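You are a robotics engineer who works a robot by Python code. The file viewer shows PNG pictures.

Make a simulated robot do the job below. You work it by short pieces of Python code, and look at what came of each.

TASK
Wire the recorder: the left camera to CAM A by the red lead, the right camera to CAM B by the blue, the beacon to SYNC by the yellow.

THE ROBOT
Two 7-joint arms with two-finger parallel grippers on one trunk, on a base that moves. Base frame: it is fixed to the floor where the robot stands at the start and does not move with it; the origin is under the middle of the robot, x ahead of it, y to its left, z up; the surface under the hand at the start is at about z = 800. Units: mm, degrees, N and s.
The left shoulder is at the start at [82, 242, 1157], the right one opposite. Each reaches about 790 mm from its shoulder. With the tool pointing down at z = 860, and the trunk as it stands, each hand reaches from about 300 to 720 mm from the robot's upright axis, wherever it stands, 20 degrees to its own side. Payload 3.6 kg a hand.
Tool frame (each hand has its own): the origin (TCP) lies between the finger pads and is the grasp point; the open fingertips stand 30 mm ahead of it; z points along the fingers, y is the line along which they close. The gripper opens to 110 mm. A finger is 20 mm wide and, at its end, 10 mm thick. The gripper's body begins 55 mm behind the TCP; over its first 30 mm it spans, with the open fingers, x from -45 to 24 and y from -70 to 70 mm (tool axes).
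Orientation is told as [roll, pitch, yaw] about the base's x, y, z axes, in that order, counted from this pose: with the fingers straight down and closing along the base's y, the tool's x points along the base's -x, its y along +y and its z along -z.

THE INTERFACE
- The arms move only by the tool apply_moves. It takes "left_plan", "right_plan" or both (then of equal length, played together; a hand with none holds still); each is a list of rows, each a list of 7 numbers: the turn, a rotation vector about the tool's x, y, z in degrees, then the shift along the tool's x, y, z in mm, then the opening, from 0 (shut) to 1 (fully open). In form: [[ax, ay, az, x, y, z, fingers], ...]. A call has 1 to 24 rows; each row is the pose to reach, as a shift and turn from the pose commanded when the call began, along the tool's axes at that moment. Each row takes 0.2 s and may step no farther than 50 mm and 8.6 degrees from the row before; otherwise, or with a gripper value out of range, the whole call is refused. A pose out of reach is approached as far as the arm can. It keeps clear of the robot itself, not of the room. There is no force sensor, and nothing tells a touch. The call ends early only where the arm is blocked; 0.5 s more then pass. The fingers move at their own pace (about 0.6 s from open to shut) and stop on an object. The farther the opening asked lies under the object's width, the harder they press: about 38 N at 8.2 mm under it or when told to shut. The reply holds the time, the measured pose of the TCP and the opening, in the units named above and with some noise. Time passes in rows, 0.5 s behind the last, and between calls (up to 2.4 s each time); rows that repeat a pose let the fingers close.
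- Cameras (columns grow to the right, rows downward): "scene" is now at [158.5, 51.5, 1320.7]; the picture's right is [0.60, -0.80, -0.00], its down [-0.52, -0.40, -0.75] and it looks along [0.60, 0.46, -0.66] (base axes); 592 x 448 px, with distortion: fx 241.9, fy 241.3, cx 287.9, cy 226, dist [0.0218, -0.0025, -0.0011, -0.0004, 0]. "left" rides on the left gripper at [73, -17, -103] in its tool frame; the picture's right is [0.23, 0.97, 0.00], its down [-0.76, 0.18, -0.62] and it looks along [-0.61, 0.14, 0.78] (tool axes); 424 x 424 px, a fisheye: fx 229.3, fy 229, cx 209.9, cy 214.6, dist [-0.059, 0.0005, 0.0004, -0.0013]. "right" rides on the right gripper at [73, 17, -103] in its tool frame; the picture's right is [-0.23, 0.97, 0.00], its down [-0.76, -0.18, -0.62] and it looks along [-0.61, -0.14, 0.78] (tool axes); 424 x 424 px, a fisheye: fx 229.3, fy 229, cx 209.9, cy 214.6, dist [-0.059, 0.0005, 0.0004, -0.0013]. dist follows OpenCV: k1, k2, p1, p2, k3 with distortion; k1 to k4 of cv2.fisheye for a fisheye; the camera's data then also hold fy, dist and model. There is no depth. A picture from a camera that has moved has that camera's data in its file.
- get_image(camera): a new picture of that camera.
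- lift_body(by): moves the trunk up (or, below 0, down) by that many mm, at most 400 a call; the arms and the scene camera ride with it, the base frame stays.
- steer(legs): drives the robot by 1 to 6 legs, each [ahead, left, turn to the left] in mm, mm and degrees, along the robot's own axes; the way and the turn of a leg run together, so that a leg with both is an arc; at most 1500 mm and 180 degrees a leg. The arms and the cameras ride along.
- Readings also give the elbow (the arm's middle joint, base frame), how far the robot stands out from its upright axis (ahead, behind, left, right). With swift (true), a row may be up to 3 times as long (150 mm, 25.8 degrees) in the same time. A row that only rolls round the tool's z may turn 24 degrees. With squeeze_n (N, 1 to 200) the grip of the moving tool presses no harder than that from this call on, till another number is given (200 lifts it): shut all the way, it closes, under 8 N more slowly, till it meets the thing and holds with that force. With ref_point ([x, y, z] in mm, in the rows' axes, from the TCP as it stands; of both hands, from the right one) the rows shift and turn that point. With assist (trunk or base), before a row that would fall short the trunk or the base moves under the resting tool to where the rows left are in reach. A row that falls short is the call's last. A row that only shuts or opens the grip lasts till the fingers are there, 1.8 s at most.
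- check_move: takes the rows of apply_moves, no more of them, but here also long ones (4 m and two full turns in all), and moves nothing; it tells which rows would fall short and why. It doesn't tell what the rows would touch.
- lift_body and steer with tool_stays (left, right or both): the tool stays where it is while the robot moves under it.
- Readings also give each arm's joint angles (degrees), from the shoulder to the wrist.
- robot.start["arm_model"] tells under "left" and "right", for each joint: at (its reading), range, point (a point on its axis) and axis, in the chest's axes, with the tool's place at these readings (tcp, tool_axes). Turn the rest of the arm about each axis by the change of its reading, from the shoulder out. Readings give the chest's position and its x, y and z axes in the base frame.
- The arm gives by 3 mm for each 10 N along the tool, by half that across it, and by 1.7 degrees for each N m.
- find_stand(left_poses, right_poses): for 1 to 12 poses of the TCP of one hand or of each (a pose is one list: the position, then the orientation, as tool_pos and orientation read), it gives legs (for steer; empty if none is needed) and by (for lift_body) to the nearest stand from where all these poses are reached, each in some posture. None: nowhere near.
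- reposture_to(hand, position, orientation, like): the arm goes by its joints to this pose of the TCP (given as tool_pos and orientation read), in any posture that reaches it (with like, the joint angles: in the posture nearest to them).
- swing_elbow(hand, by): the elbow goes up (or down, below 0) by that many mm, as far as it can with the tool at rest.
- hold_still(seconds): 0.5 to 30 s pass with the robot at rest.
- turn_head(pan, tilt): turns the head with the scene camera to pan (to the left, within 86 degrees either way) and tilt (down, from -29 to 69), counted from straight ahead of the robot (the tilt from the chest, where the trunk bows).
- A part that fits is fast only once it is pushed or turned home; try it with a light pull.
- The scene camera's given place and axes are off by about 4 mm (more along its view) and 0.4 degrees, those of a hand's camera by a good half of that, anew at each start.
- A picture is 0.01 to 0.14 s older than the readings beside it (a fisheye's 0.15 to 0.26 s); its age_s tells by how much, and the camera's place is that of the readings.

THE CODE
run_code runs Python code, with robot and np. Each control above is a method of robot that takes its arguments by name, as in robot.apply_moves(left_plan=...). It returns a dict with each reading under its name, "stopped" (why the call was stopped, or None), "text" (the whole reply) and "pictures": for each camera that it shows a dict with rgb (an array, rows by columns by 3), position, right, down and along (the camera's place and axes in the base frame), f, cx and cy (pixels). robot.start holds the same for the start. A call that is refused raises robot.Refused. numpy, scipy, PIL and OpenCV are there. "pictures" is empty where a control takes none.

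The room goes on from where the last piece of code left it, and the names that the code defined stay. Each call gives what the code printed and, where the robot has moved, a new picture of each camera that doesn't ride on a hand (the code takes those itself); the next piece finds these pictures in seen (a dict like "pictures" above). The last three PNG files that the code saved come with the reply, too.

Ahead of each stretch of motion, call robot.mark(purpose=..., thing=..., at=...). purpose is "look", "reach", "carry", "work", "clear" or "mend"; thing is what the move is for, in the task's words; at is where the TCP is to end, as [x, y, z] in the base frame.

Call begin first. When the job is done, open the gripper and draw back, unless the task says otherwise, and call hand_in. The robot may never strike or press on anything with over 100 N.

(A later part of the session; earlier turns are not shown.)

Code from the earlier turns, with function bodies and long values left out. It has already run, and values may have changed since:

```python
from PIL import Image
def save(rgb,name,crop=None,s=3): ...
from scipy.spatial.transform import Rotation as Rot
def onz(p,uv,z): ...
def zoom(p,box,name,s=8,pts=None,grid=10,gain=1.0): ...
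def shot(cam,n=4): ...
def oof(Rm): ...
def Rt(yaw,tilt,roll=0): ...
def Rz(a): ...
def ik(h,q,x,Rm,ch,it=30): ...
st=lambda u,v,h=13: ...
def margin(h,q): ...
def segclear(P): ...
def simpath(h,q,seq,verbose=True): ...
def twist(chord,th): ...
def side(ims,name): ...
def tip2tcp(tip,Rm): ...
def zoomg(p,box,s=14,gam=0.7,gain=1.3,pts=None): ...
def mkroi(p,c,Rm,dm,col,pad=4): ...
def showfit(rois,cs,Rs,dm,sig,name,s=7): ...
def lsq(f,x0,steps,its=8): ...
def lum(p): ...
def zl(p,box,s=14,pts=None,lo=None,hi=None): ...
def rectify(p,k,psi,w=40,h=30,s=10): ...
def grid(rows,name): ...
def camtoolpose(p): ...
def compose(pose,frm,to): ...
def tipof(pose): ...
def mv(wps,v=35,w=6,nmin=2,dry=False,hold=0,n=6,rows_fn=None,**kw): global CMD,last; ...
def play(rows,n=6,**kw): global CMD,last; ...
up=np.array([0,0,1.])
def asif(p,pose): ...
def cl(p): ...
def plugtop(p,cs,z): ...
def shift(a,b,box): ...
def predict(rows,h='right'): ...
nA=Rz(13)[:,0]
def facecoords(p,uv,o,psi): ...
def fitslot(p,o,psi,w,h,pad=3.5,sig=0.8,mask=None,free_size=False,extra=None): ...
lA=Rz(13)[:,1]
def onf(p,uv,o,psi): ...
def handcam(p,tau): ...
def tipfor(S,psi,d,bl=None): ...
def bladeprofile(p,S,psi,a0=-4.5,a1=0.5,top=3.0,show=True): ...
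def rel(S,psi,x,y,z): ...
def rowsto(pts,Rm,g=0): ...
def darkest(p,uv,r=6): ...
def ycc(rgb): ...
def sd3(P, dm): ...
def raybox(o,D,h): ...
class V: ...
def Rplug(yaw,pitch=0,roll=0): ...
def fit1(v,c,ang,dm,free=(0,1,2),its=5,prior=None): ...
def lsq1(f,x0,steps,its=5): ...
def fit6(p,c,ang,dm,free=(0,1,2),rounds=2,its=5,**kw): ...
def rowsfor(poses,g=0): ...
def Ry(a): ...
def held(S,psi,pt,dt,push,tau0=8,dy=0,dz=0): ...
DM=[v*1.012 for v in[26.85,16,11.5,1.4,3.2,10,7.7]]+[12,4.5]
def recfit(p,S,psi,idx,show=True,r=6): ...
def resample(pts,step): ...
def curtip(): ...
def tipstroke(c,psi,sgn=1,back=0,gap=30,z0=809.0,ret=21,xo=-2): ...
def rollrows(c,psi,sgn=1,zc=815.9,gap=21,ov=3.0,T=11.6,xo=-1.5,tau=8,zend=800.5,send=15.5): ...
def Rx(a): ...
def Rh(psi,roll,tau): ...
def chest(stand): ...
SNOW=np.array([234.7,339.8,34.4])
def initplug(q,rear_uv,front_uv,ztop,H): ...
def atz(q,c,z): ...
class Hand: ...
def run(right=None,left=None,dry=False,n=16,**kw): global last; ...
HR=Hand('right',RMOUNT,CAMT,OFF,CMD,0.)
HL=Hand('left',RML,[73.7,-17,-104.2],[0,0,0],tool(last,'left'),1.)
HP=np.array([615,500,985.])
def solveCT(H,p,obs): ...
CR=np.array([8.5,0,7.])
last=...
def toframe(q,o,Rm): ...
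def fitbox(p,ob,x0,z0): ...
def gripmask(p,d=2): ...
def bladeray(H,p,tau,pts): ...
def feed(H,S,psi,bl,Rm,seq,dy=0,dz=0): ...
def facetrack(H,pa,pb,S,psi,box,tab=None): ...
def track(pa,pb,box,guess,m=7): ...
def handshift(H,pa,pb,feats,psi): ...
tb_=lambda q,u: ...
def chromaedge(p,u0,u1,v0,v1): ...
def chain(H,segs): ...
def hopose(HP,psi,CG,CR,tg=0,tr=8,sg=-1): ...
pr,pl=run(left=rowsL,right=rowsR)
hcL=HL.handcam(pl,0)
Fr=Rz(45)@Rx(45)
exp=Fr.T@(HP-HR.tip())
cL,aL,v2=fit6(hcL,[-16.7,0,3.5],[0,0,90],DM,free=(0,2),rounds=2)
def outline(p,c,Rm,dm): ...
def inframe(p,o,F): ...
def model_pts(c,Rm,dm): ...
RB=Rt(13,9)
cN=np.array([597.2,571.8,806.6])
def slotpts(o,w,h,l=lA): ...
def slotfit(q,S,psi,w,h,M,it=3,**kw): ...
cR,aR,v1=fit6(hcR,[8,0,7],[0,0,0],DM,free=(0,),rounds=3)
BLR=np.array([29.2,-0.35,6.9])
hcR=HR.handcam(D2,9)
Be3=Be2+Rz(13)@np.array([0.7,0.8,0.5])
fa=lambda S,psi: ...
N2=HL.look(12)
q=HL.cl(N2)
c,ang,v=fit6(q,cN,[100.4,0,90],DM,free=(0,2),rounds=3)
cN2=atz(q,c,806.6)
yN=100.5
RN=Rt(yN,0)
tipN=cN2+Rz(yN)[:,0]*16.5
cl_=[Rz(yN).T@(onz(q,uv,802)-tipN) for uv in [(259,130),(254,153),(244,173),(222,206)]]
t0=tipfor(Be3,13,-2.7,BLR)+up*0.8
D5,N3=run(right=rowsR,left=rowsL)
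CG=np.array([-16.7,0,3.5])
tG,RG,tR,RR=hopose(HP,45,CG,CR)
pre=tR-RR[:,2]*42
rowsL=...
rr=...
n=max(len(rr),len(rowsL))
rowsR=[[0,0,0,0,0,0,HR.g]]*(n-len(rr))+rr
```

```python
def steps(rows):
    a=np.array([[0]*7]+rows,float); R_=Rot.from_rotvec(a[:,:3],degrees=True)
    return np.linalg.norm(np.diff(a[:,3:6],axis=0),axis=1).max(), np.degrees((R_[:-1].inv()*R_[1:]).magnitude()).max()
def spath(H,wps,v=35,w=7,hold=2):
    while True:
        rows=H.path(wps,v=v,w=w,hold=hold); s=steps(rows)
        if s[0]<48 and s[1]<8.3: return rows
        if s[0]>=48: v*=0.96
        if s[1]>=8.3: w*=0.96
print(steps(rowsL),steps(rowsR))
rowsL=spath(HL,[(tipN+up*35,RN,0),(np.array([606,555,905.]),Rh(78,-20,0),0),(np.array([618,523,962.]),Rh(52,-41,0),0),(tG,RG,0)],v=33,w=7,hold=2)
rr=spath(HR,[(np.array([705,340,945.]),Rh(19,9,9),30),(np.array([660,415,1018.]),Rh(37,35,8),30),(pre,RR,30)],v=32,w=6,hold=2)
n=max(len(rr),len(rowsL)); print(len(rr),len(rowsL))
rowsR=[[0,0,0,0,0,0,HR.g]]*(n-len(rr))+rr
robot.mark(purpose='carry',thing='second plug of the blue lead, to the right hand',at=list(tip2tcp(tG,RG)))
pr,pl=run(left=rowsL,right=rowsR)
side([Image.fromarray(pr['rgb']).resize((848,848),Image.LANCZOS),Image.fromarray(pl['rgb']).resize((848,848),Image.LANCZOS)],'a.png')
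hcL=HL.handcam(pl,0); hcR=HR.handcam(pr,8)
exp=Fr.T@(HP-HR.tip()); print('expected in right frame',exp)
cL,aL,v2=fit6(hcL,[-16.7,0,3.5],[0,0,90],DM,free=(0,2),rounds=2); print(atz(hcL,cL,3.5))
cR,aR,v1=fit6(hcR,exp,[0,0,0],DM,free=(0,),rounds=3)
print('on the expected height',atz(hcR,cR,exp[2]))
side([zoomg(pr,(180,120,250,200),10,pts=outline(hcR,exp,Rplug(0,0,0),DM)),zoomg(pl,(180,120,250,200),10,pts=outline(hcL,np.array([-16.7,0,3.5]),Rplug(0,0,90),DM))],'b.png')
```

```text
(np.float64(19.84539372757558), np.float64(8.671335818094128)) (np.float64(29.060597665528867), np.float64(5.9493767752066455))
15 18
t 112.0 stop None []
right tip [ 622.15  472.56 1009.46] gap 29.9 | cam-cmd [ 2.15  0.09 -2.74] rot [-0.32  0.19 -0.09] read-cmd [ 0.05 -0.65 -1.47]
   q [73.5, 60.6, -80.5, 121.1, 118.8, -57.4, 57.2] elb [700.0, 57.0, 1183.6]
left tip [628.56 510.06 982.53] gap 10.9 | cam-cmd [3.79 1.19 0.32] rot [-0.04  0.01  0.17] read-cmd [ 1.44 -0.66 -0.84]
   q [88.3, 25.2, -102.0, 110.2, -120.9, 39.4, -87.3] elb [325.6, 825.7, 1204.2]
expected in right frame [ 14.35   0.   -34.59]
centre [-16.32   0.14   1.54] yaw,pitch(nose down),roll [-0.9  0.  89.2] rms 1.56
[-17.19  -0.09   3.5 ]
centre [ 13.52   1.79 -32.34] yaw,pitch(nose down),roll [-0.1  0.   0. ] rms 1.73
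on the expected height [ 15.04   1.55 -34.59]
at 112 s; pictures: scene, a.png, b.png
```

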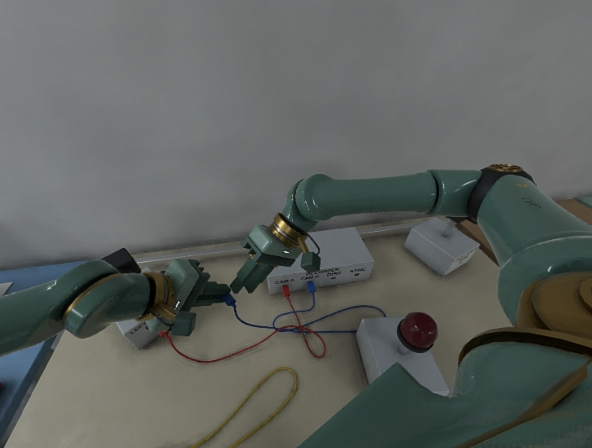

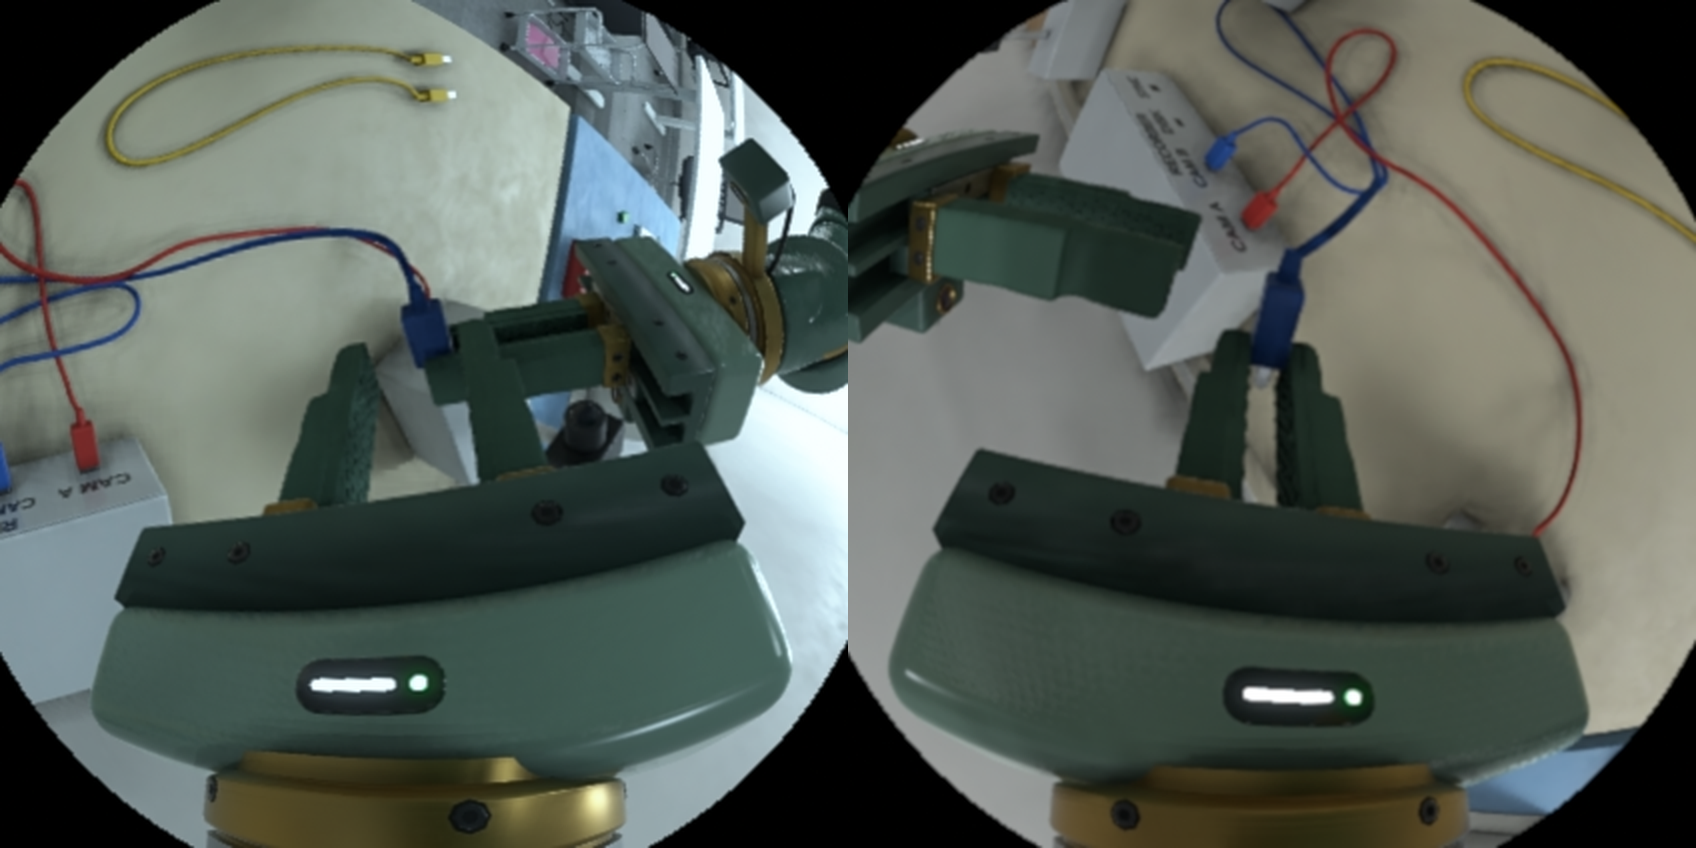

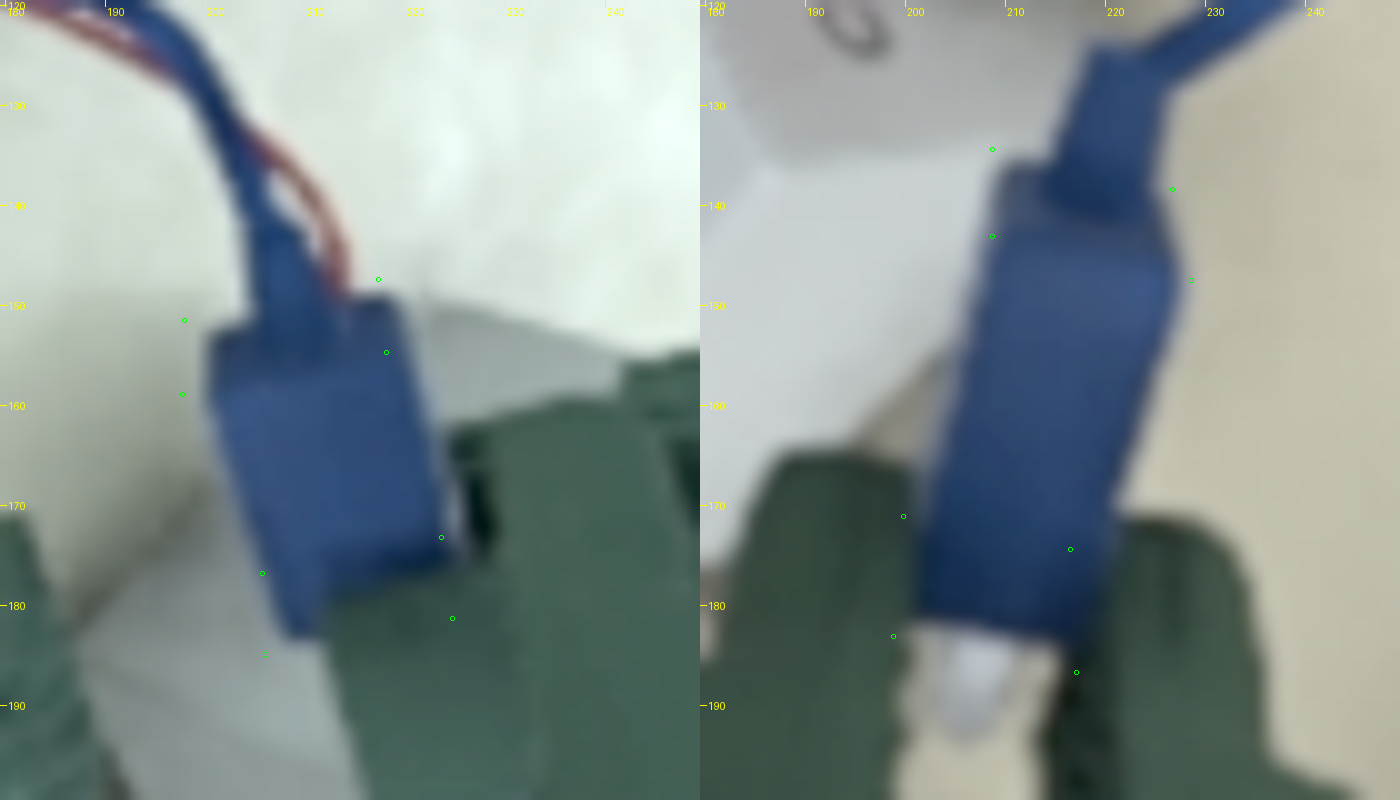

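```python
tR2=tR+Fr@np.array([0.4,1.3,0])
robot.mark(purpose='reach',thing='second plug of the blue lead, in the left hand',at=list(tip2tcp(tR2,RR)))
rows=chain(HR,[lambda H:H.path([(tR2,RR,28)],v=18,hold=1),lambda H:H.rows([(tR2,RR)]*3,0)])
E1=run(right=rows)
pl2=shot('left',8)
side([zoomg(E1,(170,150,260,240),9),zoomg(pl2,(170,110,260,200),9)],'b.png'); print(last['left_finger_gap'])
print(last['text'])
```

```text
t 114.0 stop None []
right tip [605.12 498.42 980.97] gap 16.0 | cam-cmd [ 1.58  0.6  -2.2 ] rot [ 0.08  0.04 -0.03] read-cmd [ 0.58 -1.52 -1.98]
   q [70.6, 55.0, -82.5, 119.5, 110.2, -53.2, 60.0] elb [707.0, 77.0, 1166.1]
10.9
t: 114.0
left_tool_pos: [614.3, 523.5, 1004.4]
left_orientation: [-44.9, 0.1, 44.8]
left_finger_gap: 10.9
left_joint angles: [88.3, 25.3, -102.1, 110.3, -120.9, 39.4, -87.3]
left_elbow: [322.8, 823.0, 1205.6]
right_tool_pos: [617.0, 480.6, 1000.2]
right_orientation: [45.3, -5.7, 39.3]
right_finger_gap: 16.0
right_joint angles: [70.6, 55.0, -82.5, 119.5, 110.2, -53.2, 60.0]
right_elbow: [707.0, 77.0, 1166.1]
right joints allow a turn about the tool's z of: [170.0, -240.0]
trunk travel left (down, up): [-363.0, 400.0]
robot x, y, heading: [234.7, 339.8, 34.4]
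stands out: [453.0, 310.0, 412.0, 546.0]
chest position: [265.6, 359.5, 1250.4]
chest axes: [[0.8199, 0.5641, -0.0976], [-0.5668, 0.8238, 0.0001], [0.0805, 0.0552, 0.9952]]
head pan, tilt: [-31.9, 42.1]
at 114 s; pictures: scene, b.png
```

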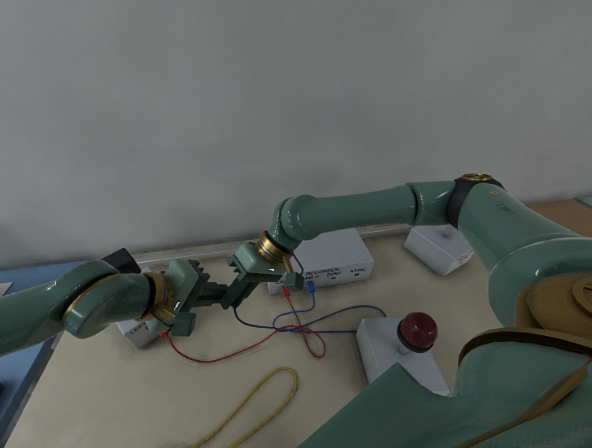

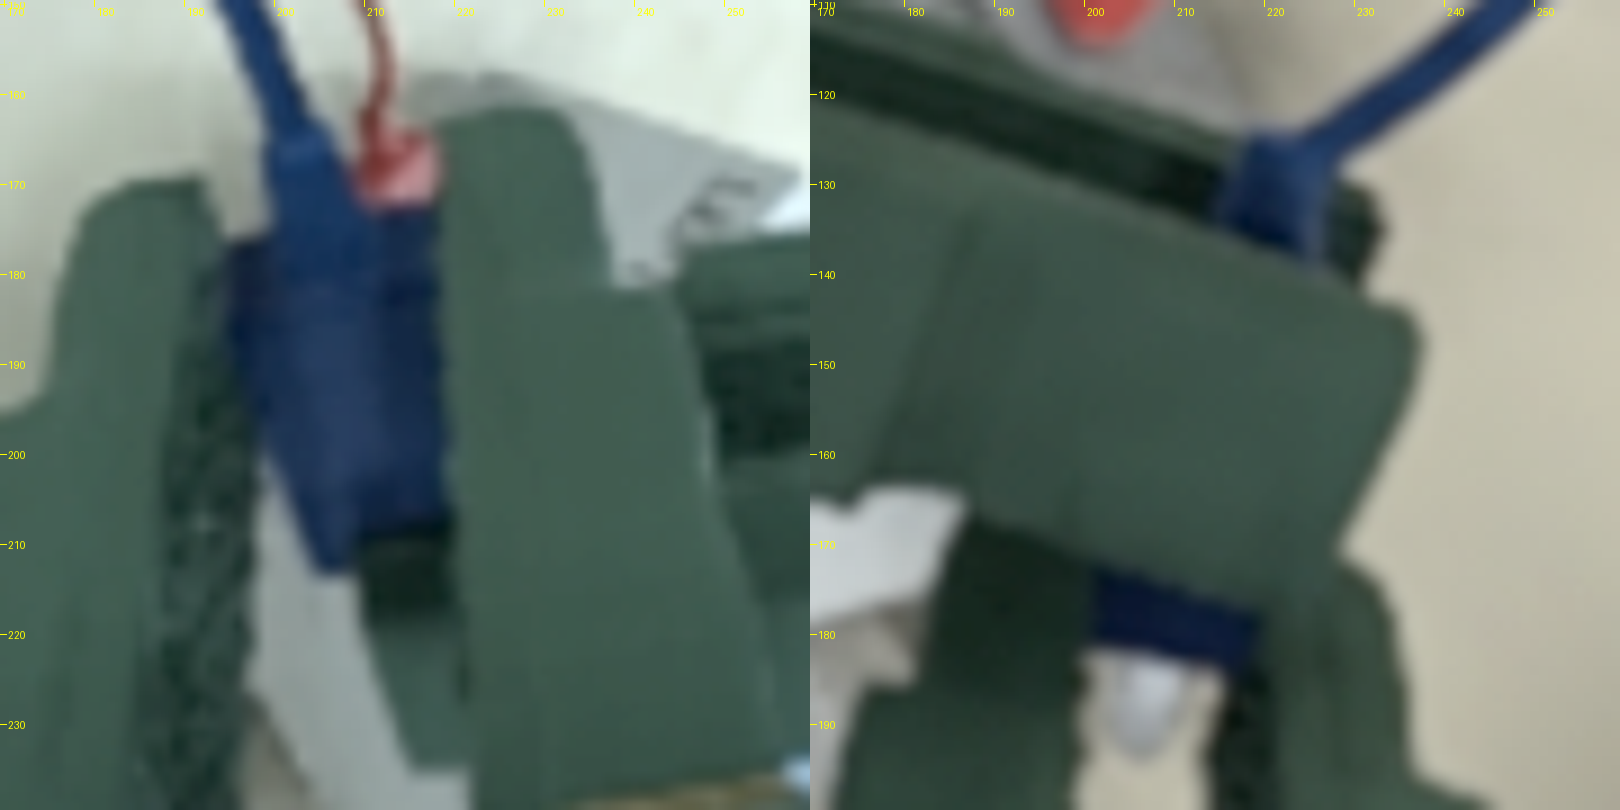

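```python
import time
RC=np.array([860,-126,835.4]); psiC=31.8; SY=Be3-140*lA; BE=np.array([500,140,835.4]); psiE=5.8
BY=np.array([32,0,7.])
def tcp(S,psi,d,bl,tau): return tip2tcp(tipfor(S,psi,d,bl),Rt(psi,tau)),Rt(psi,tau)
def chestz(stand,dz=0):
    c,C=chest(stand); return c+up*dz,C
def try1(h,stand,x,Rm,q0,dz=0):
    q,e,a,P=ik(h,q0,x,Rm,chestz(stand,dz),40); return q,e,margin(h,q),segclear(P),P[3]
qR0=np.array([68,55,-90,105,85,-78,95.]); qL0=np.array([80,10,-105,80,-126,80,-60.])
yp=[(np.array([352,604,803.]),Rt(125,0)),(np.array([385,624,803.]),Rt(125,0))]
t_=time.time()
for u,v,hd in [(290,0,13),(200,0,13),(200,50,13),(150,50,13),(150,100,13),(150,50,25),(100,50,13),(100,100,13),(100,150,13),(100,200,13),(100,150,25),(100,200,25),(130,250,13),(130,250,0)]:
    s_=st(u,v,hd); out=[]
    for nm,h,(x,Rm),q0 in [('RC','right',tcp(RC,psiC,-5,BLR,9),qR0),('SY','right',tcp(SY,13,-8,BY,0),qR0),('BE45','right',tcp(BE,psiE,35,BY,2),qR0),('BE','right',tcp(BE,psiE,-8,BY,2),qR0),('Y1','left',(tip2tcp(*yp[0]),yp[0][1]),qL0),('Y2','left',(tip2tcp(*yp[1]),yp[1][1]),qL0)]:
        q,e,m,c,el=try1(h,s_,x,Rm,q0); out.append(f"{nm} e{e:.0f} m{m:.0f} j4={q[3]:.0f} c{c:.0f}")
    print((u,v,hd),s_[:2].round(0),' | '.join(out))
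print(time.time()-t_)
```

```text
(290, 0, 13) [283.  65.] RC e0 m53 j4=91 c309 | SY e0 m24 j4=59 c108 | BE45 e0 m4 j4=119 c66 | BE e0 m11 j4=117 c32 | Y1 e0 m29 j4=114 c337 | Y2 e0 m32 j4=109 c337
(200, 0, 13) [195.  45.] RC e0 m60 j4=62 c308 | SY e15 m5 j4=11 c64 | BE45 e0 m21 j4=111 c72 | BE e0 m29 j4=106 c39 | Y1 e0 m35 j4=104 c395 | Y2 e0 m37 j4=97 c395
(200, 50, 13) [184.  94.] RC e0 m55 j4=57 c303 | SY e5 m7 j4=9 c59 | BE45 e0 m22 j4=119 c72 | BE e0 m30 j4=114 c39 | Y1 e0 m32 j4=112 c417 | Y2 e0 m37 j4=105 c420
(150, 50, 13) [135.  82.] RC e0 m21 j4=23 c267 | SY e40 m5 j4=7 c47 | BE45 e0 m32 j4=112 c77 | BE e0 m38 j4=106 c39 | Y1 e0 m38 j4=104 c417 | Y2 e0 m40 j4=96 c421
(150, 100, 13) [124. 131.] RC e10 m5 j4=7 c225 | SY e29 m3 j4=5 c43 | BE45 e0 m25 j4=119 c78 | BE e0 m32 j4=112 c39 | Y1 e0 m34 j4=110 c417 | Y2 e0 m40 j4=102 c421
(150, 50, 25) [135.  82.] RC e0 m53 j4=55 c299 | SY e0 m9 j4=11 c60 | BE45 e0 m22 j4=121 c73 | BE e0 m28 j4=116 c39 | Y1 e0 m41 j4=95 c417 | Y2 e0 m42 j4=86 c421
(100, 50, 13) [86. 71.] RC e38 m15 j4=17 c253 | SY e78 m4 j4=6 c35 | BE45 e0 m39 j4=104 c78 | BE e0 m39 j4=96 c39 | Y1 e0 m41 j4=95 c417 | Y2 e0 m43 j4=85 c421
(100, 100, 13) [ 75. 120.] RC e54 m18 j4=20 c239 | SY e67 m3 j4=5 c31 | BE45 e0 m34 j4=110 c78 | BE e0 m42 j4=102 c39 | Y1 e0 m40 j4=101 c417 | Y2 e0 m43 j4=92 c421
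(100, 150, 13) [ 64. 169.] RC e58 m0 j4=2 c199 | SY e59 m3 j4=5 c28 | BE45 e0 m29 j4=115 c78 | BE e0 m37 j4=107 c39 | Y1 e0 m34 j4=105 c417 | Y2 e0 m39 j4=97 c421
(100, 200, 13) [ 52. 217.] RC e80 m2 j4=4 c182 | SY e55 m3 j4=5 c26 | BE45 e0 m26 j4=118 c78 | BE e0 m34 j4=110 c39 | Y1 e0 m30 j4=108 c417 | Y2 e0 m35 j4=100 c421
(100, 150, 25) [ 64. 169.] RC e29 m11 j4=13 c210 | SY e20 m3 j4=5 c40 | BE45 e0 m19 j4=125 c78 | BE e0 m26 j4=118 c39 | Y1 e0 m36 j4=95 c417 | Y2 e0 m41 j4=85 c421
(100, 200, 25) [ 52. 217.] RC e50 m14 j4=16 c193 | SY e17 m3 j4=5 c38 | BE45 e0 m16 j4=128 c78 | BE e0 m23 j4=121 c39 | Y1 e0 m33 j4=98 c417 | Y2 e0 m38 j4=88 c421
(130, 250, 13) [ 70. 273.] RC e90 m7 j4=9 c166 | SY e30 m3 j4=5 c33 | BE45 e0 m18 j4=126 c78 | BE e0 m26 j4=118 c39 | Y1 e0 m22 j4=116 c417 | Y2 e0 m28 j4=108 c421
(130, 250, 0) [ 70. 273.] RC e128 m16 j4=18 c180 | SY e74 m3 j4=5 c18 | BE45 e0 m29 j4=115 c78 | BE e0 m38 j4=106 c39 | Y1 e0 m18 j4=125 c417 | Y2 e0 m25 j4=118 c421
4.102460622787476
at 114 s; pictures: none, as the robot has not moved
```

```python
qRh=np.array([70,55,-82,119,110,-53,60.]); qLh=np.array([88,25,-102,110,-121,39,-87.])
def hotest(s_,HP_,psi,tg=0,tr=0):
    a,Ra,b,Rb=hopose(np.array(HP_,float),psi,CG,CR,tg,tr)
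    q,e,m,c,el=try1('right',s_,tip2tcp(b,Rb),Rb,qRh); q2,e2,m2,c2,el2=try1('left',s_,tip2tcp(a,Ra),Ra,qLh)
    return f"HO R e{e:.0f} m{m:.0f} c{c:.0f} {q.round(0)} L e{e2:.0f} m{m2:.0f} {q2.round(0)}"
for u,v,hd in [(305,278,34.4),(305,278,20),(305,278,10),(300,200,13),(300,200,25),(290,150,13),(290,150,25),(290,100,13),(290,100,25),(250,100,25),(250,150,25),(220,100,30),(200,50,30),(170,50,30)]:
    s_=st(u,v,hd); out=[]
    for nm,h,(x,Rm),q0 in [('RC','right',tcp(RC,psiC,-5,BLR,9),qR0),('SY','right',tcp(SY,13,-8,BY,0),qR0),('BE45','right',tcp(BE,psiE,35,BY,2),qR0),('Y1','left',(tip2tcp(*yp[0]),yp[0][1]),qL0),('Y2','left',(tip2tcp(*yp[1]),yp[1][1]),qL0)]:
        q,e,m,c,el=try1(h,s_,x,Rm,q0); out.append(f"{nm} e{e:.0f} m{m:.0f} j4={q[3]:.0f} c{c:.0f}"+(f" {q.round(0)}" if nm=='RC' else ''))
    print((u,v,hd),s_[:2].round(0),' | '.join(out),'Ydist',np.linalg.norm(yp[0][0][:2]-s_[:2]).round()); print('      ',hotest(s_,(570,380,990),50))
P_=lambda x,Rm:[*map(float,x),*map(float,oof(Rm))]
print(robot.find_stand(right_poses=[P_(*tcp(RC,psiC,-5,BLR,9)),P_(*tcp(SY,13,-8,BY,0)),P_(*tcp(BE,psiE,35,BY,2)),P_(*tcp(BE,psiE,-8,BY,2))],left_poses=[P_(tip2tcp(*y),y[1]) for y in yp])['text'])
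print(robot.find_stand(right_poses=[P_(*tcp(BE,psiE,35,BY,2)),P_(*tcp(BE,psiE,-8,BY,2))])['text'])
print(robot.find_stand(right_poses=[P_(*tcp(RC,psiC,-5,BLR,9)),P_(*tcp(SY,13,-8,BY,0))],left_poses=[P_(tip2tcp(*y),y[1]) for y in yp])['text'])
```

```text
(305, 278, 34.4) [235. 339.] RC e0 m15 j4=60 c197 [  60.   92. -109.   60.  149.  -47.  -40.] | SY e0 m38 j4=106 c113 | BE45 e58 m0 j4=144 c57 | Y1 e0 m10 j4=130 c417 | Y2 e0 m15 j4=124 c421 Ydist 289.0
       HO R e0 m13 c117 [ 67.  73. -82. 131. 127. -63.  45.] L e0 m6 [  87.   10. -105.  122. -158.   58.  -49.]
(305, 278, 20) [235. 339.] RC e0 m41 j4=54 c208 [ 58.  74. -83.  54. 123. -63. -22.] | SY e0 m50 j4=94 c99 | BE45 e51 m0 j4=144 c57 | Y1 e8 m0 j4=138 c417 | Y2 e0 m5 j4=134 c421 Ydist 289.0
       HO R e0 m25 c102 [ 72.  51. -83. 119. 131. -73.  47.] L e15 m0 [  91.   22. -110.  133. -164.   66.  -35.]
(305, 278, 10) [235. 339.] RC e0 m39 j4=41 c202 [ 65.  56. -77.  41. 115. -72. -21.] | SY e0 m57 j4=82 c86 | BE45 e28 m0 j4=144 c63 | Y1 e30 m0 j4=143 c411 | Y2 e12 m0 j4=139 c421 Ydist 289.0
       HO R e0 m29 c93 [ 75.  36. -84. 108. 135. -80.  45.] L e40 m0 [ 101.   26. -121.  142. -164.   70.  -19.]
(300, 200, 13) [247. 262.] RC e0 m57 j4=67 c256 [ 64.  65. -82.  67. 107. -66.  -0.] | SY e0 m56 j4=84 c101 | BE45 e13 m0 j4=144 c66 | Y1 e12 m0 j4=139 c417 | Y2 e0 m5 j4=134 c421 Ydist 357.0
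       HO R e0 m34 c98 [ 75.  27. -85. 104. 130. -75.  51.] L e10 m0 [  64.   51.  -85.  144. -164.   71.  -64.]
(300, 200, 25) [247. 262.] RC e0 m51 j4=77 c237 [ 58.  84. -89.  77. 113. -53.  -4.] | SY e0 m46 j4=98 c113 | BE45 e39 m0 j4=144 c53 | Y1 e0 m6 j4=134 c417 | Y2 e0 m13 j4=128 c421 Ydist 357.0
       HO R e0 m27 c110 [ 73.  43. -84. 117. 124. -67.  55.] L e0 m5 [  76.   37.  -95.  135. -159.   63.  -64.]
(290, 150, 13) [249. 211.] RC e0 m62 j4=74 c284 [ 65.  63. -84.  74. 102. -67.  10.] | SY e0 m49 j4=79 c103 | BE45 e0 m3 j4=141 c70 | Y1 e0 m5 j4=134 c417 | Y2 e0 m14 j4=129 c421 Ydist 406.0
       HO R e0 m35 c98 [ 75.  17. -85.  96. 129. -74.  53.] L e4 m0 [  61.   63.  -81.  144. -158.   60.  -70.]
(290, 150, 25) [249. 211.] RC e0 m59 j4=84 c257 [ 60.  82. -88.  84. 104. -55.   9.] | SY e0 m51 j4=93 c115 | BE45 e10 m0 j4=144 c65 | Y1 e0 m13 j4=129 c417 | Y2 e0 m19 j4=123 c421 Ydist 406.0
       HO R e0 m35 c110 [ 74.  34. -84. 109. 123. -67.  58.] L e0 m9 [  81.   47.  -98.  135. -149.   52.  -67.]
(290, 100, 13) [260. 163.] RC e0 m62 j4=81 c308 [ 66.  62. -85.  81.  97. -68.  21.] | SY e0 m42 j4=74 c107 | BE45 e0 m9 j4=135 c70 | Y1 e0 m15 j4=129 c396 | Y2 e0 m20 j4=124 c396 Ydist 451.0
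       HO R e0 m32 c99 [ 76.   9. -85.  89. 127. -74.  54.] L e1 m0 [  79.   75. -100.  144. -149.   44.  -69.]
(290, 100, 25) [260. 163.] RC e0 m53 j4=91 c275 [ 61.  81. -89.  91.  97. -56.  22.] | SY e0 m54 j4=90 c118 | BE45 e0 m4 j4=140 c74 | Y1 e0 m20 j4=124 c417 | Y2 e0 m26 j4=118 c421 Ydist 451.0
       HO R e0 m42 c111 [ 75.  25. -85. 102. 121. -67.  60.] L e0 m10 [  85.   56. -102.  134. -139.   43.  -75.]
(250, 100, 25) [221. 154.] RC e0 m61 j4=82 c297 [ 62.  75. -86.  82. 101. -60.  18.] | SY e0 m56 j4=79 c110 | BE45 e0 m6 j4=138 c69 | Y1 e0 m25 j4=119 c417 | Y2 e0 m31 j4=112 c421 Ydist 469.0
       HO R e0 m37 c103 [ 75.  24. -83.  94. 127. -71.  54.] L e0 m18 [  87.   52. -102.  126. -130.   40.  -80.]
(250, 150, 25) [210. 202.] RC e0 m56 j4=74 c275 [ 61.  76. -85.  74. 108. -59.   5.] | SY e0 m57 j4=82 c107 | BE45 e0 m1 j4=143 c68 | Y1 e0 m18 j4=123 c417 | Y2 e0 m25 j4=117 c421 Ydist 426.0
       HO R e0 m35 c102 [ 75.  32. -83. 101. 129. -72.  52.] L e0 m18 [  85.   43. -100.  126. -141.   46.  -70.]
(220, 100, 30) [192. 147.] RC e0 m59 j4=77 c297 [ 61.  77. -86.  77. 105. -58.  13.] | SY e0 m58 j4=76 c108 | BE45 e0 m6 j4=138 c66 | Y1 e0 m30 j4=111 c417 | Y2 e0 m35 j4=102 c421 Ydist 484.0
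       HO R e0 m35 c102 [ 75.  30. -81.  93. 129. -72.  52.] L e0 m29 [  89.   41. -102.  115. -118.   38.  -90.]
(200, 50, 30) [184.  94.] RC e0 m61 j4=78 c309 [ 63.  72. -86.  78. 101. -62.  22.] | SY e0 m51 j4=64 c104 | BE45 e0 m10 j4=130 c64 | Y1 e0 m38 j4=101 c417 | Y2 e0 m41 j4=92 c421 Ydist 537.0
       HO R e0 m33 c98 [ 76.  19. -80.  79. 131. -75.  50.] L e0 m36 [  90.   45. -103.  108. -100.   35. -109.]
(170, 50, 30) [154.  87.] RC e0 m60 j4=69 c306 [ 64.  67. -84.  69. 104. -65.  18.] | SY e0 m46 j4=52 c92 | BE45 e0 m15 j4=127 c67 | Y1 e0 m40 j4=95 c417 | Y2 e0 m42 j4=85 c421 Ydist 554.0
       HO R e0 m29 c92 [ 77.  17. -79.  70. 135. -80.  46.] L e0 m43 [  90.   41. -102.  101.  -94.   37. -116.]
legs: [[-150.0, -150.0, 0.0]]
by: 0.0
legs: []
by: 100.0
legs: [[0.0, -75.0, 0.0]]
by: 0.0
at 114 s; pictures: scene
```

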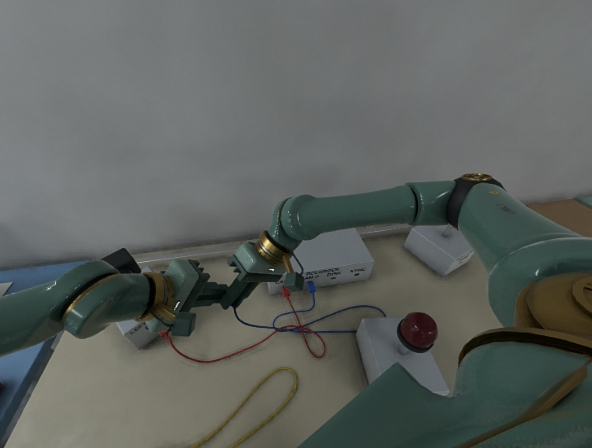

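```python
def eq(s_,tip,Rm):
    Z=Rz(SNOW[2]-s_[2]); return np.r_[SNOW[:2],0]+Z@(np.array(tip,float)-np.r_[s_[:2],0]),Z@Rm
def tp(S,psi,d,bl,tau,z=0): return tipfor(S,psi,d,bl)+up*z,Rt(psi,tau)
HPY=np.array([560,370,990.]); psiY=50
for u,v,hd in [(170,50,30),(140,40,32),(120,30,35),(130,80,35)]:
    s_=st(u,v,hd); a,Ra,b,Rb=hopose(HPY,psiY,CG,CR,0,0)
    seqR=[((700,100,1000),Rt(30,9)),tp(RC,psiC,45,BLR,9,8),tp(RC,psiC,-5,BLR,9),tp(RC,psiC,10,BLR,9,150),((700,200,1090),Rh(35,20,0)),(b-Rb[:,2]*45,Rb),(b,Rb),((720,290,960),Rh(20,5,0)),tp(SY,13,15,BY,0,8),tp(SY,13,-8,BY,0),((720,290,990),Rh(20,5,0)),(b,Rb),((450,260,960),Rh(20,10,0)),tp(BE,psiE,35,BY,2,8),tp(BE,psiE,-8,BY,2)]
    rowsR=HR.rows([eq(s_,*p) for p in seqR],20)
    lp=((420,560,1000),Rt(90,0))
    seqL=[lp,(yp[1][0]+up*50,yp[1][1]),yp[1],(yp[1][0]+up*100,Rt(110,0)),(a-Ra[:,2]*30,Ra),(a,Ra),(a,Ra),(a-Ra[:,2]*70,Ra),yp[0],(yp[0][0]+up*100,Rt(110,0)),(a,Ra),(a,Ra),lp,lp,lp]
    rowsL=HL.rows([eq(s_,*p) for p in seqL],20)
    print((u,v,hd),s_)
    try: print(robot.check_move(right_plan=rowsR,left_plan=rowsL)['text'])
    except robot.Refused as e: print(e)
    simpath('right',np.array(last['right_joint angles']),[(str(i),s_,tip2tcp(np.array(p[0],float),p[1]),p[1]) for i,p in enumerate(seqR)],verbose=(u==140))
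```

```text
(170, 50, 30) [154.4   86.96  30.  ]
every row is in reach
(140, 40, 32) [127.41  70.47  32.  ]
every row is in reach
  0 [ 94.  55. -93. 105. 110. -96.  83.] m 39 err 0.0 0.0 elbow [ 604. -198. 1241.] clr 175
  1 [ 69.  74. -93.  76. 105. -60.  19.] m 54 err 0.0 0.0 elbow [ 545. -300. 1197.] clr 309
  2 [ 69.  64. -91.  61. 110. -63.  14.] m 54 err 0.0 0.0 elbow [ 571. -254. 1176.] clr 304
  3 [ 86.  77. -88.  80. 114. -88.  29.] m 50 err 0.0 0.0 elbow [ 546. -304. 1233.] clr 356
  4 [  99.   40.  -86.   78.  139. -102.   67.] m 25 err 0.0 0.0 elbow [ 618. -121. 1264.] clr 256
  5 [ 79.  22. -76.  68. 140. -87.  46.] m 24 err 0.0 0.0 elbow [ 599.  -27. 1172.] clr 119
  6 [ 76.  18. -76.  67. 135. -83.  45.] m 29 err 0.0 0.0 elbow [ 588.  -11. 1152.] clr 86
  7 [ 90.  14. -94.  49. 121. -94.  75.] m 37 err 0.0 0.0 elbow [ 591.   19. 1217.] clr 143
  8 [ 79.  24. -98.  52. 110. -82.  72.] m 47 err 0.0 0.0 elbow [ 599.  -42. 1161.] clr 86
  9 [ 77.  18. -95.  37. 111. -83.  63.] m 35 err 0.0 0.0 elbow [ 587.  -10. 1150.] clr 83
  10 [ 92.  15. -91.  51. 123. -99.  78.] m 38 err 0.0 0.0 elbow [ 594.   16. 1229.] clr 163
  11 [ 74.  18. -73.  67. 133. -85.  46.] m 31 err 0.0 0.0 elbow [ 585.  -10. 1145.] clr 82
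  12 [  92.   22. -100.  115.  104.  -85.  131.] m 29 err 0.0 0.0 elbow [ 607.  -22. 1226.] clr 132
  13 [  79.   29. -116.  125.   82.  -88.  156.] m 16 err 0.0 0.0 elbow [ 603.  -72. 1158.] clr 73
  14 [  79.   33. -113.  119.   83.  -84.  145.] m 25 err 0.0 0.0 elbow [ 605.  -93. 1159.] clr 39
(120, 30, 35) [110.18  56.23  35.  ]
every row is in reach
(130, 80, 35) [108.67 107.19  35.  ]
every row is in reach
at 114 s; pictures: scene
```

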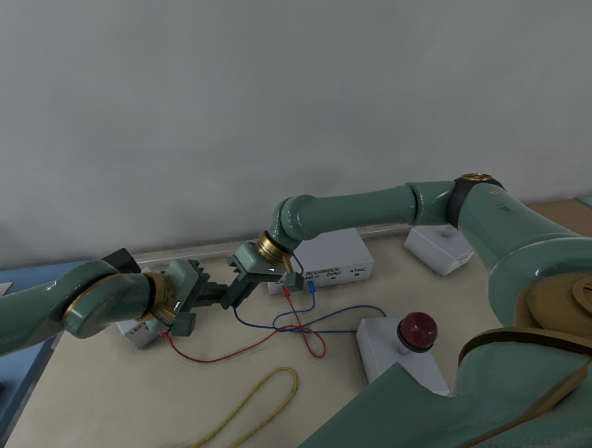

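```python
SA=st(155,45,32); print(SA)
def ride(s0,s1,p): return np.r_[s1[:2],0]+Rz(s1[2]-s0[2])@(np.array(p,float)-np.r_[s0[:2],0])
tc=np.array([792,345,985.]); Rc=Rt(34,9); tl=np.array([470,700,1010.]); Rl=Rt(95,0)
print(ride(SNOW,SA,tc),ride(SNOW,SA,tl))
rowsL=chain(HL,[lambda H:H.rows([(tG,RG)],28),lambda H:spath(H,[(tG-RG[:,2]*55,RG,28),(np.array([540,615,1045.]),Rh(65,-28,0),26),(tl,Rl,26)],v=35,w=7,hold=0)])
rr=spath(HR,[(np.array([690,440,990.]),Rh(40,25,8),0),(tc,Rc,0)],v=32,w=6,hold=0)
rowsR=[[0,0,0,0,0,0,0]]*4+rr
print(len(rowsL),len(rowsR)); run(left=rowsL,right=rowsR,dry=True)
ch_=Rz(-SNOW[2])[:2,:2]@(SA[:2]-SNOW[:2]); leg=twist(ch_,SA[2]-SNOW[2]); print(leg)
```

```text
[140.9   78.71  32.  ]
[697.93  60.57 985.  ] [ 391.08  428.74 1010.  ]
17 14
right 17 rows; pred q [ 91.  63. -93. 113. 106. -94.  80.] err 0.0 min margin 25 arm clr 128 cam clr 163 elbow [ 705.   45. 1233.]
left 17 rows; pred q [ 112.   41. -113.  120. -111.   88.  -69.] err 0.0 min margin 15 arm clr 406 cam clr 315 elbow [ 243.  861. 1309.]
every row is in reach
[np.float64(-221.4619205519407), np.float64(-167.12067760098594), np.float64(-2.3999999999999986)]
at 114 s; pictures: scene
```

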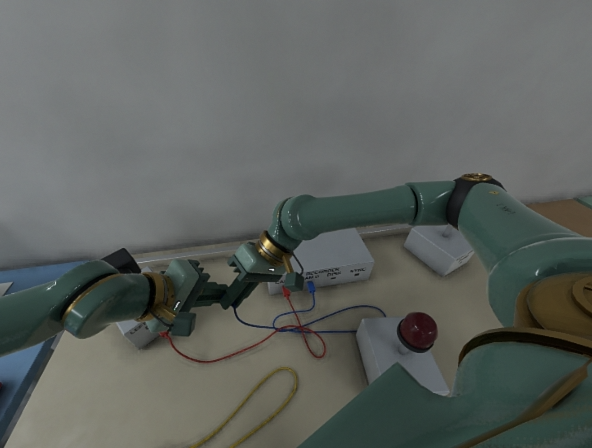

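```python
robot.mark(purpose='carry',thing='second plug of the blue lead, to the right camera',at=list(tip2tcp(tipfor(RC,psiC,-3.5,BLR),Rt(psiC,9))))
E2,Y0=run(left=rowsL,right=rowsR)
side([Image.fromarray(E2['rgb']).resize((848,848),Image.LANCZOS),Image.fromarray(Y0['rgb']).resize((848,848),Image.LANCZOS)],'a.png')
```

```text
t 118.0 stop None []
right tip [792. 345. 985.] gap 16.0 | cam-cmd [ 3.12  0.95 -2.19] rot [0.05 0.21 0.1 ] read-cmd [ 1.79 -0.98 -0.33]
   q [90.5, 63.8, -92.4, 112.9, 106.7, -94.2, 79.1] elb [705.9, 44.0, 1233.2]
left tip [ 470.  700. 1010.] gap 25.9 | cam-cmd [ 2.02  3.63 -2.36] rot [0.1  0.01 0.15] read-cmd [ 0.4 -0.9 -1.6]
   q [110.7, 41.4, -111.3, 120.4, -111.9, 89.1, -69.4] elb [241.3, 863.2, 1304.1]
at 118 s; pictures: scene, a.png
```

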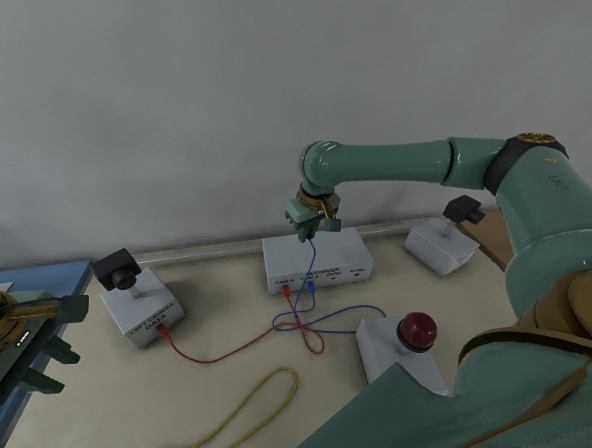

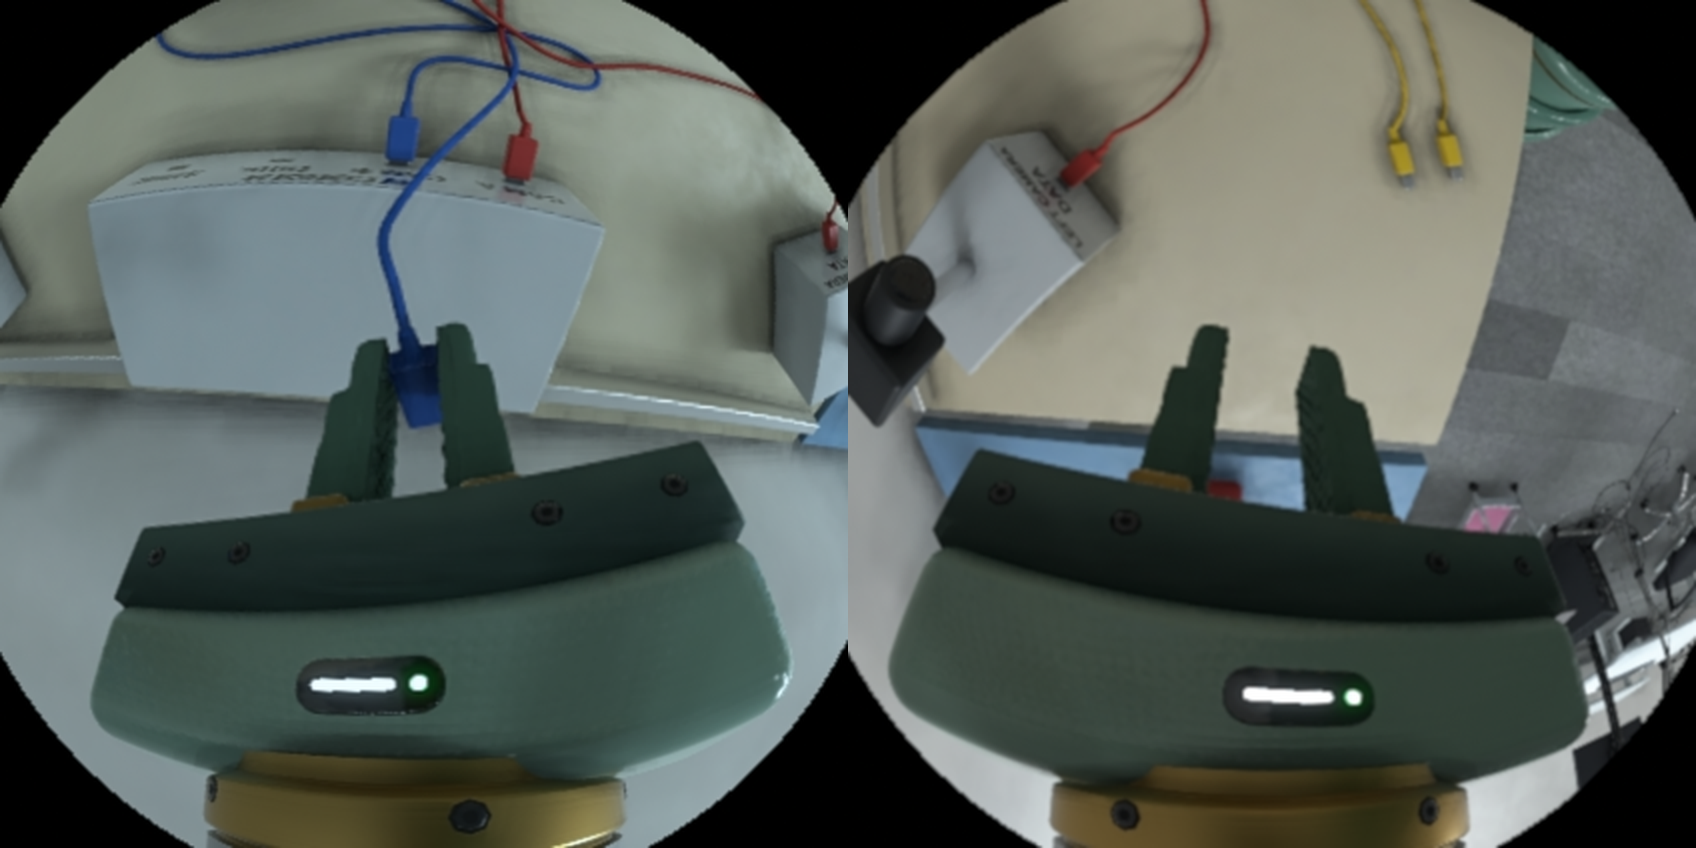

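```python
side([zoomg(E2,(170,0,320,110),7,gain=1.1),zoomg(Y0,(255,45,325,110),11,gain=1.0)],'b.png')
S1=shot('scene',8); zoom(S1,(250,230,500,380),'a.png',6)
```

```text
at 118 s; pictures: b.png, a.png
```

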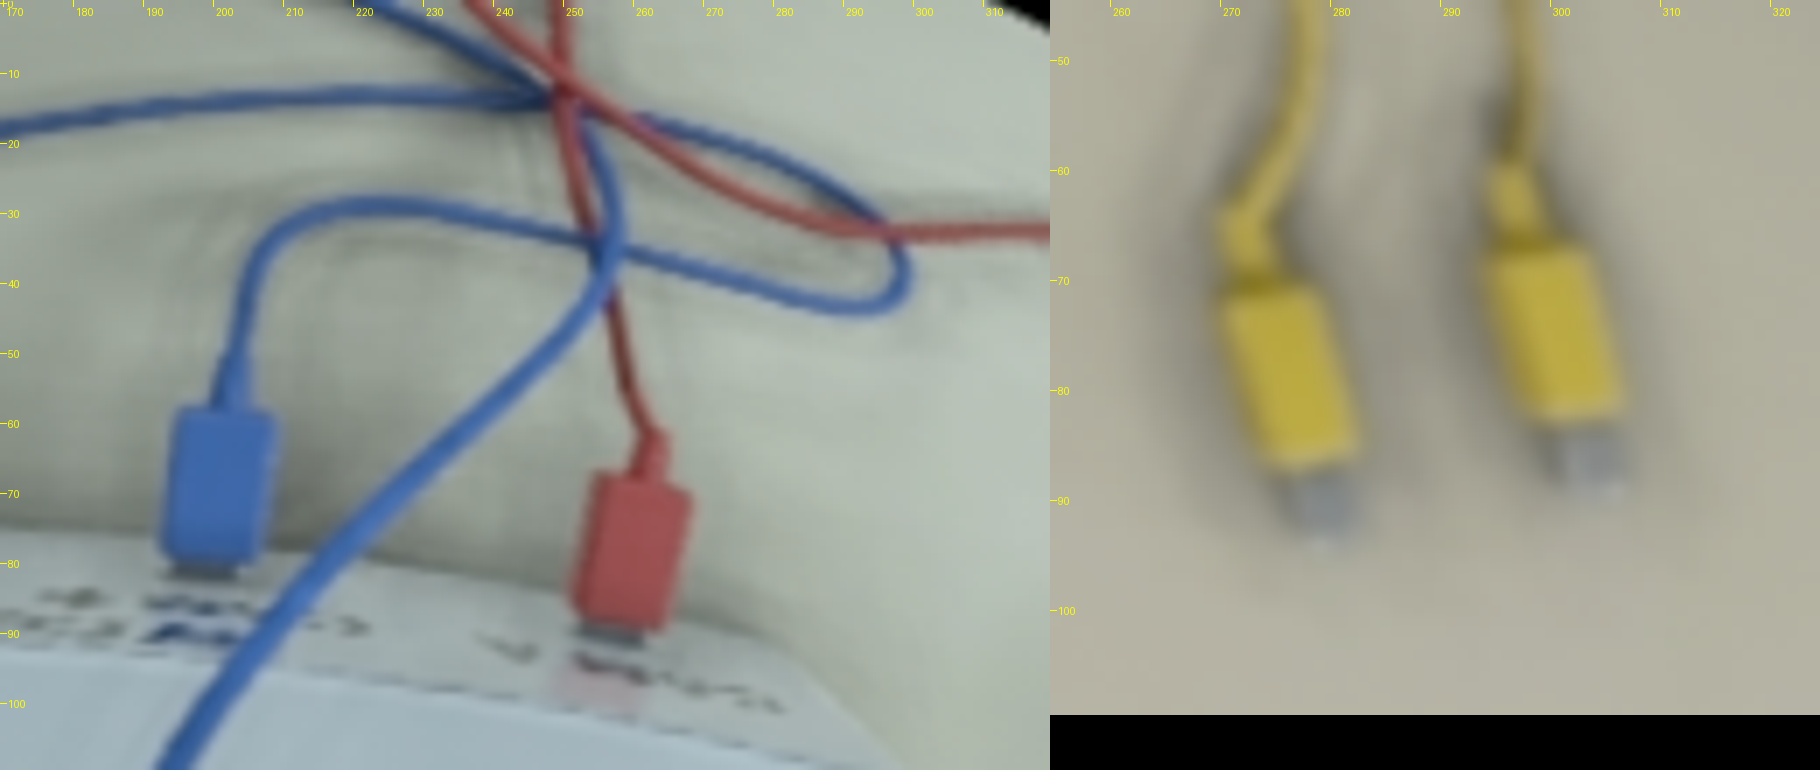

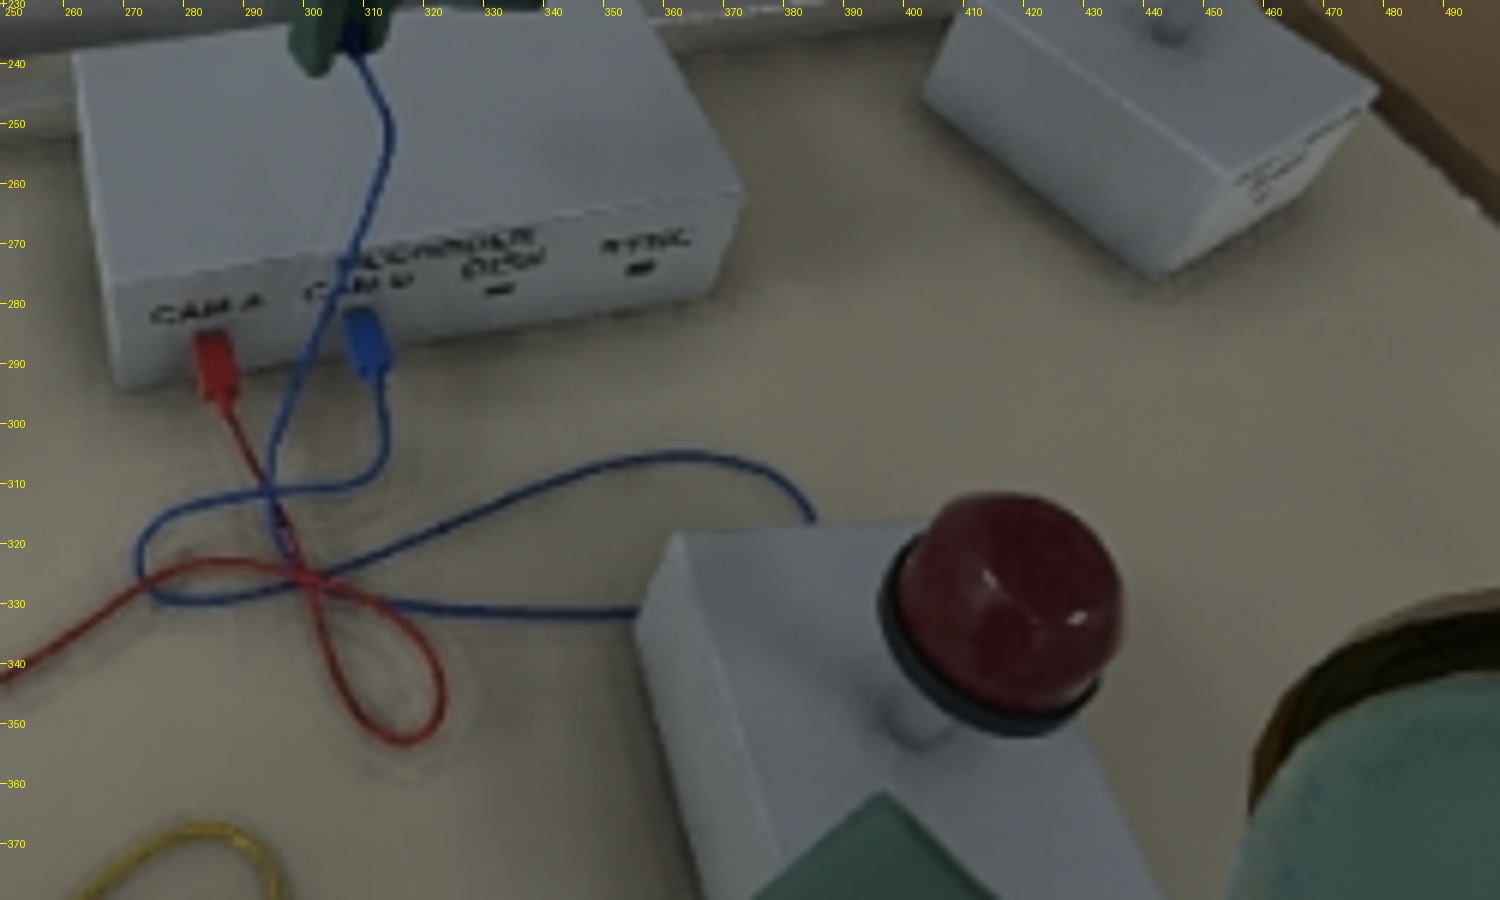

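```python
def rebase(r,s0):
    s1=np.array(r['robot x, y, heading'],float); Z=Rz(s1[2]-s0[2])
    for H in(HR,HL):
        H.cmd=(ride(s0,s1,H.cmd[0]),Z@H.cmd[1]); H.OFF=Z@H.OFF
    return s1
robot.mark(purpose='carry',thing='second plug of the blue lead, to the right camera',at=list(tip2tcp(tipfor(RC,psiC,-3.5,BLR),Rt(psiC,9))))
last=robot.steer(legs=[[float(a) for a in leg]])
print(last['text'])
SNOW=rebase(last,SNOW)
E3=HR.look(); Y1=HL.look()
side([Image.fromarray(E3['rgb']).resize((848,848),Image.LANCZOS),Image.fromarray(Y1['rgb']).resize((848,848),Image.LANCZOS)],'a.png')
```

```text
t: 120.4
left_tool_pos: [391.5, 429.6, 1040.9]
left_orientation: [0.0, 0.0, 92.7]
left_finger_gap: 25.9
left_joint angles: [110.8, 41.4, -111.3, 120.4, -111.9, 89.1, -69.5]
left_elbow: [171.3, 601.1, 1305.5]
right_tool_pos: [694.9, 60.1, 1015.7]
right_orientation: [0.2, -8.8, 31.7]
right_finger_gap: 16.0
right_joint angles: [90.5, 63.8, -92.4, 112.9, 106.7, -94.2, 79.1]
right_elbow: [600.1, -235.9, 1231.4]
trunk travel left (down, up): [-364.0, 399.0]
robot x, y, heading: [143.5, 79.7, 32.1]
stands out: [492.0, 313.0, 499.0, 575.0]
chest position: [173.9, 99.0, 1250.6]
chest axes: [[0.8425, 0.5297, -0.0975], [-0.5323, 0.8465, -0.0007], [0.0822, 0.0525, 0.9952]]
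head pan, tilt: [-31.9, 42.1]
right tip [700.56  62.53 985.  ] gap 16.0 | cam-cmd [ 0.77 -0.68 -1.39] rot [-0.01  0.24 -0.05] read-cmd [-1.13 -1.49  0.87]
   q [90.5, 63.8, -92.4, 112.9, 106.7, -94.2, 79.1] elb [600.1, -235.9, 1231.4]
left tip [ 393.07  430.17 1010.  ] gap 25.9 | cam-cmd [ 1.43  1.68 -2.34] rot [ 0.13 -0.07  0.04] read-cmd [-1.22  0.52 -0.9 ]
   q [110.8, 41.4, -111.3, 120.4, -111.9, 89.1, -69.5] elb [171.3, 601.1, 1305.5]
at 120 s; pictures: scene, a.png
```

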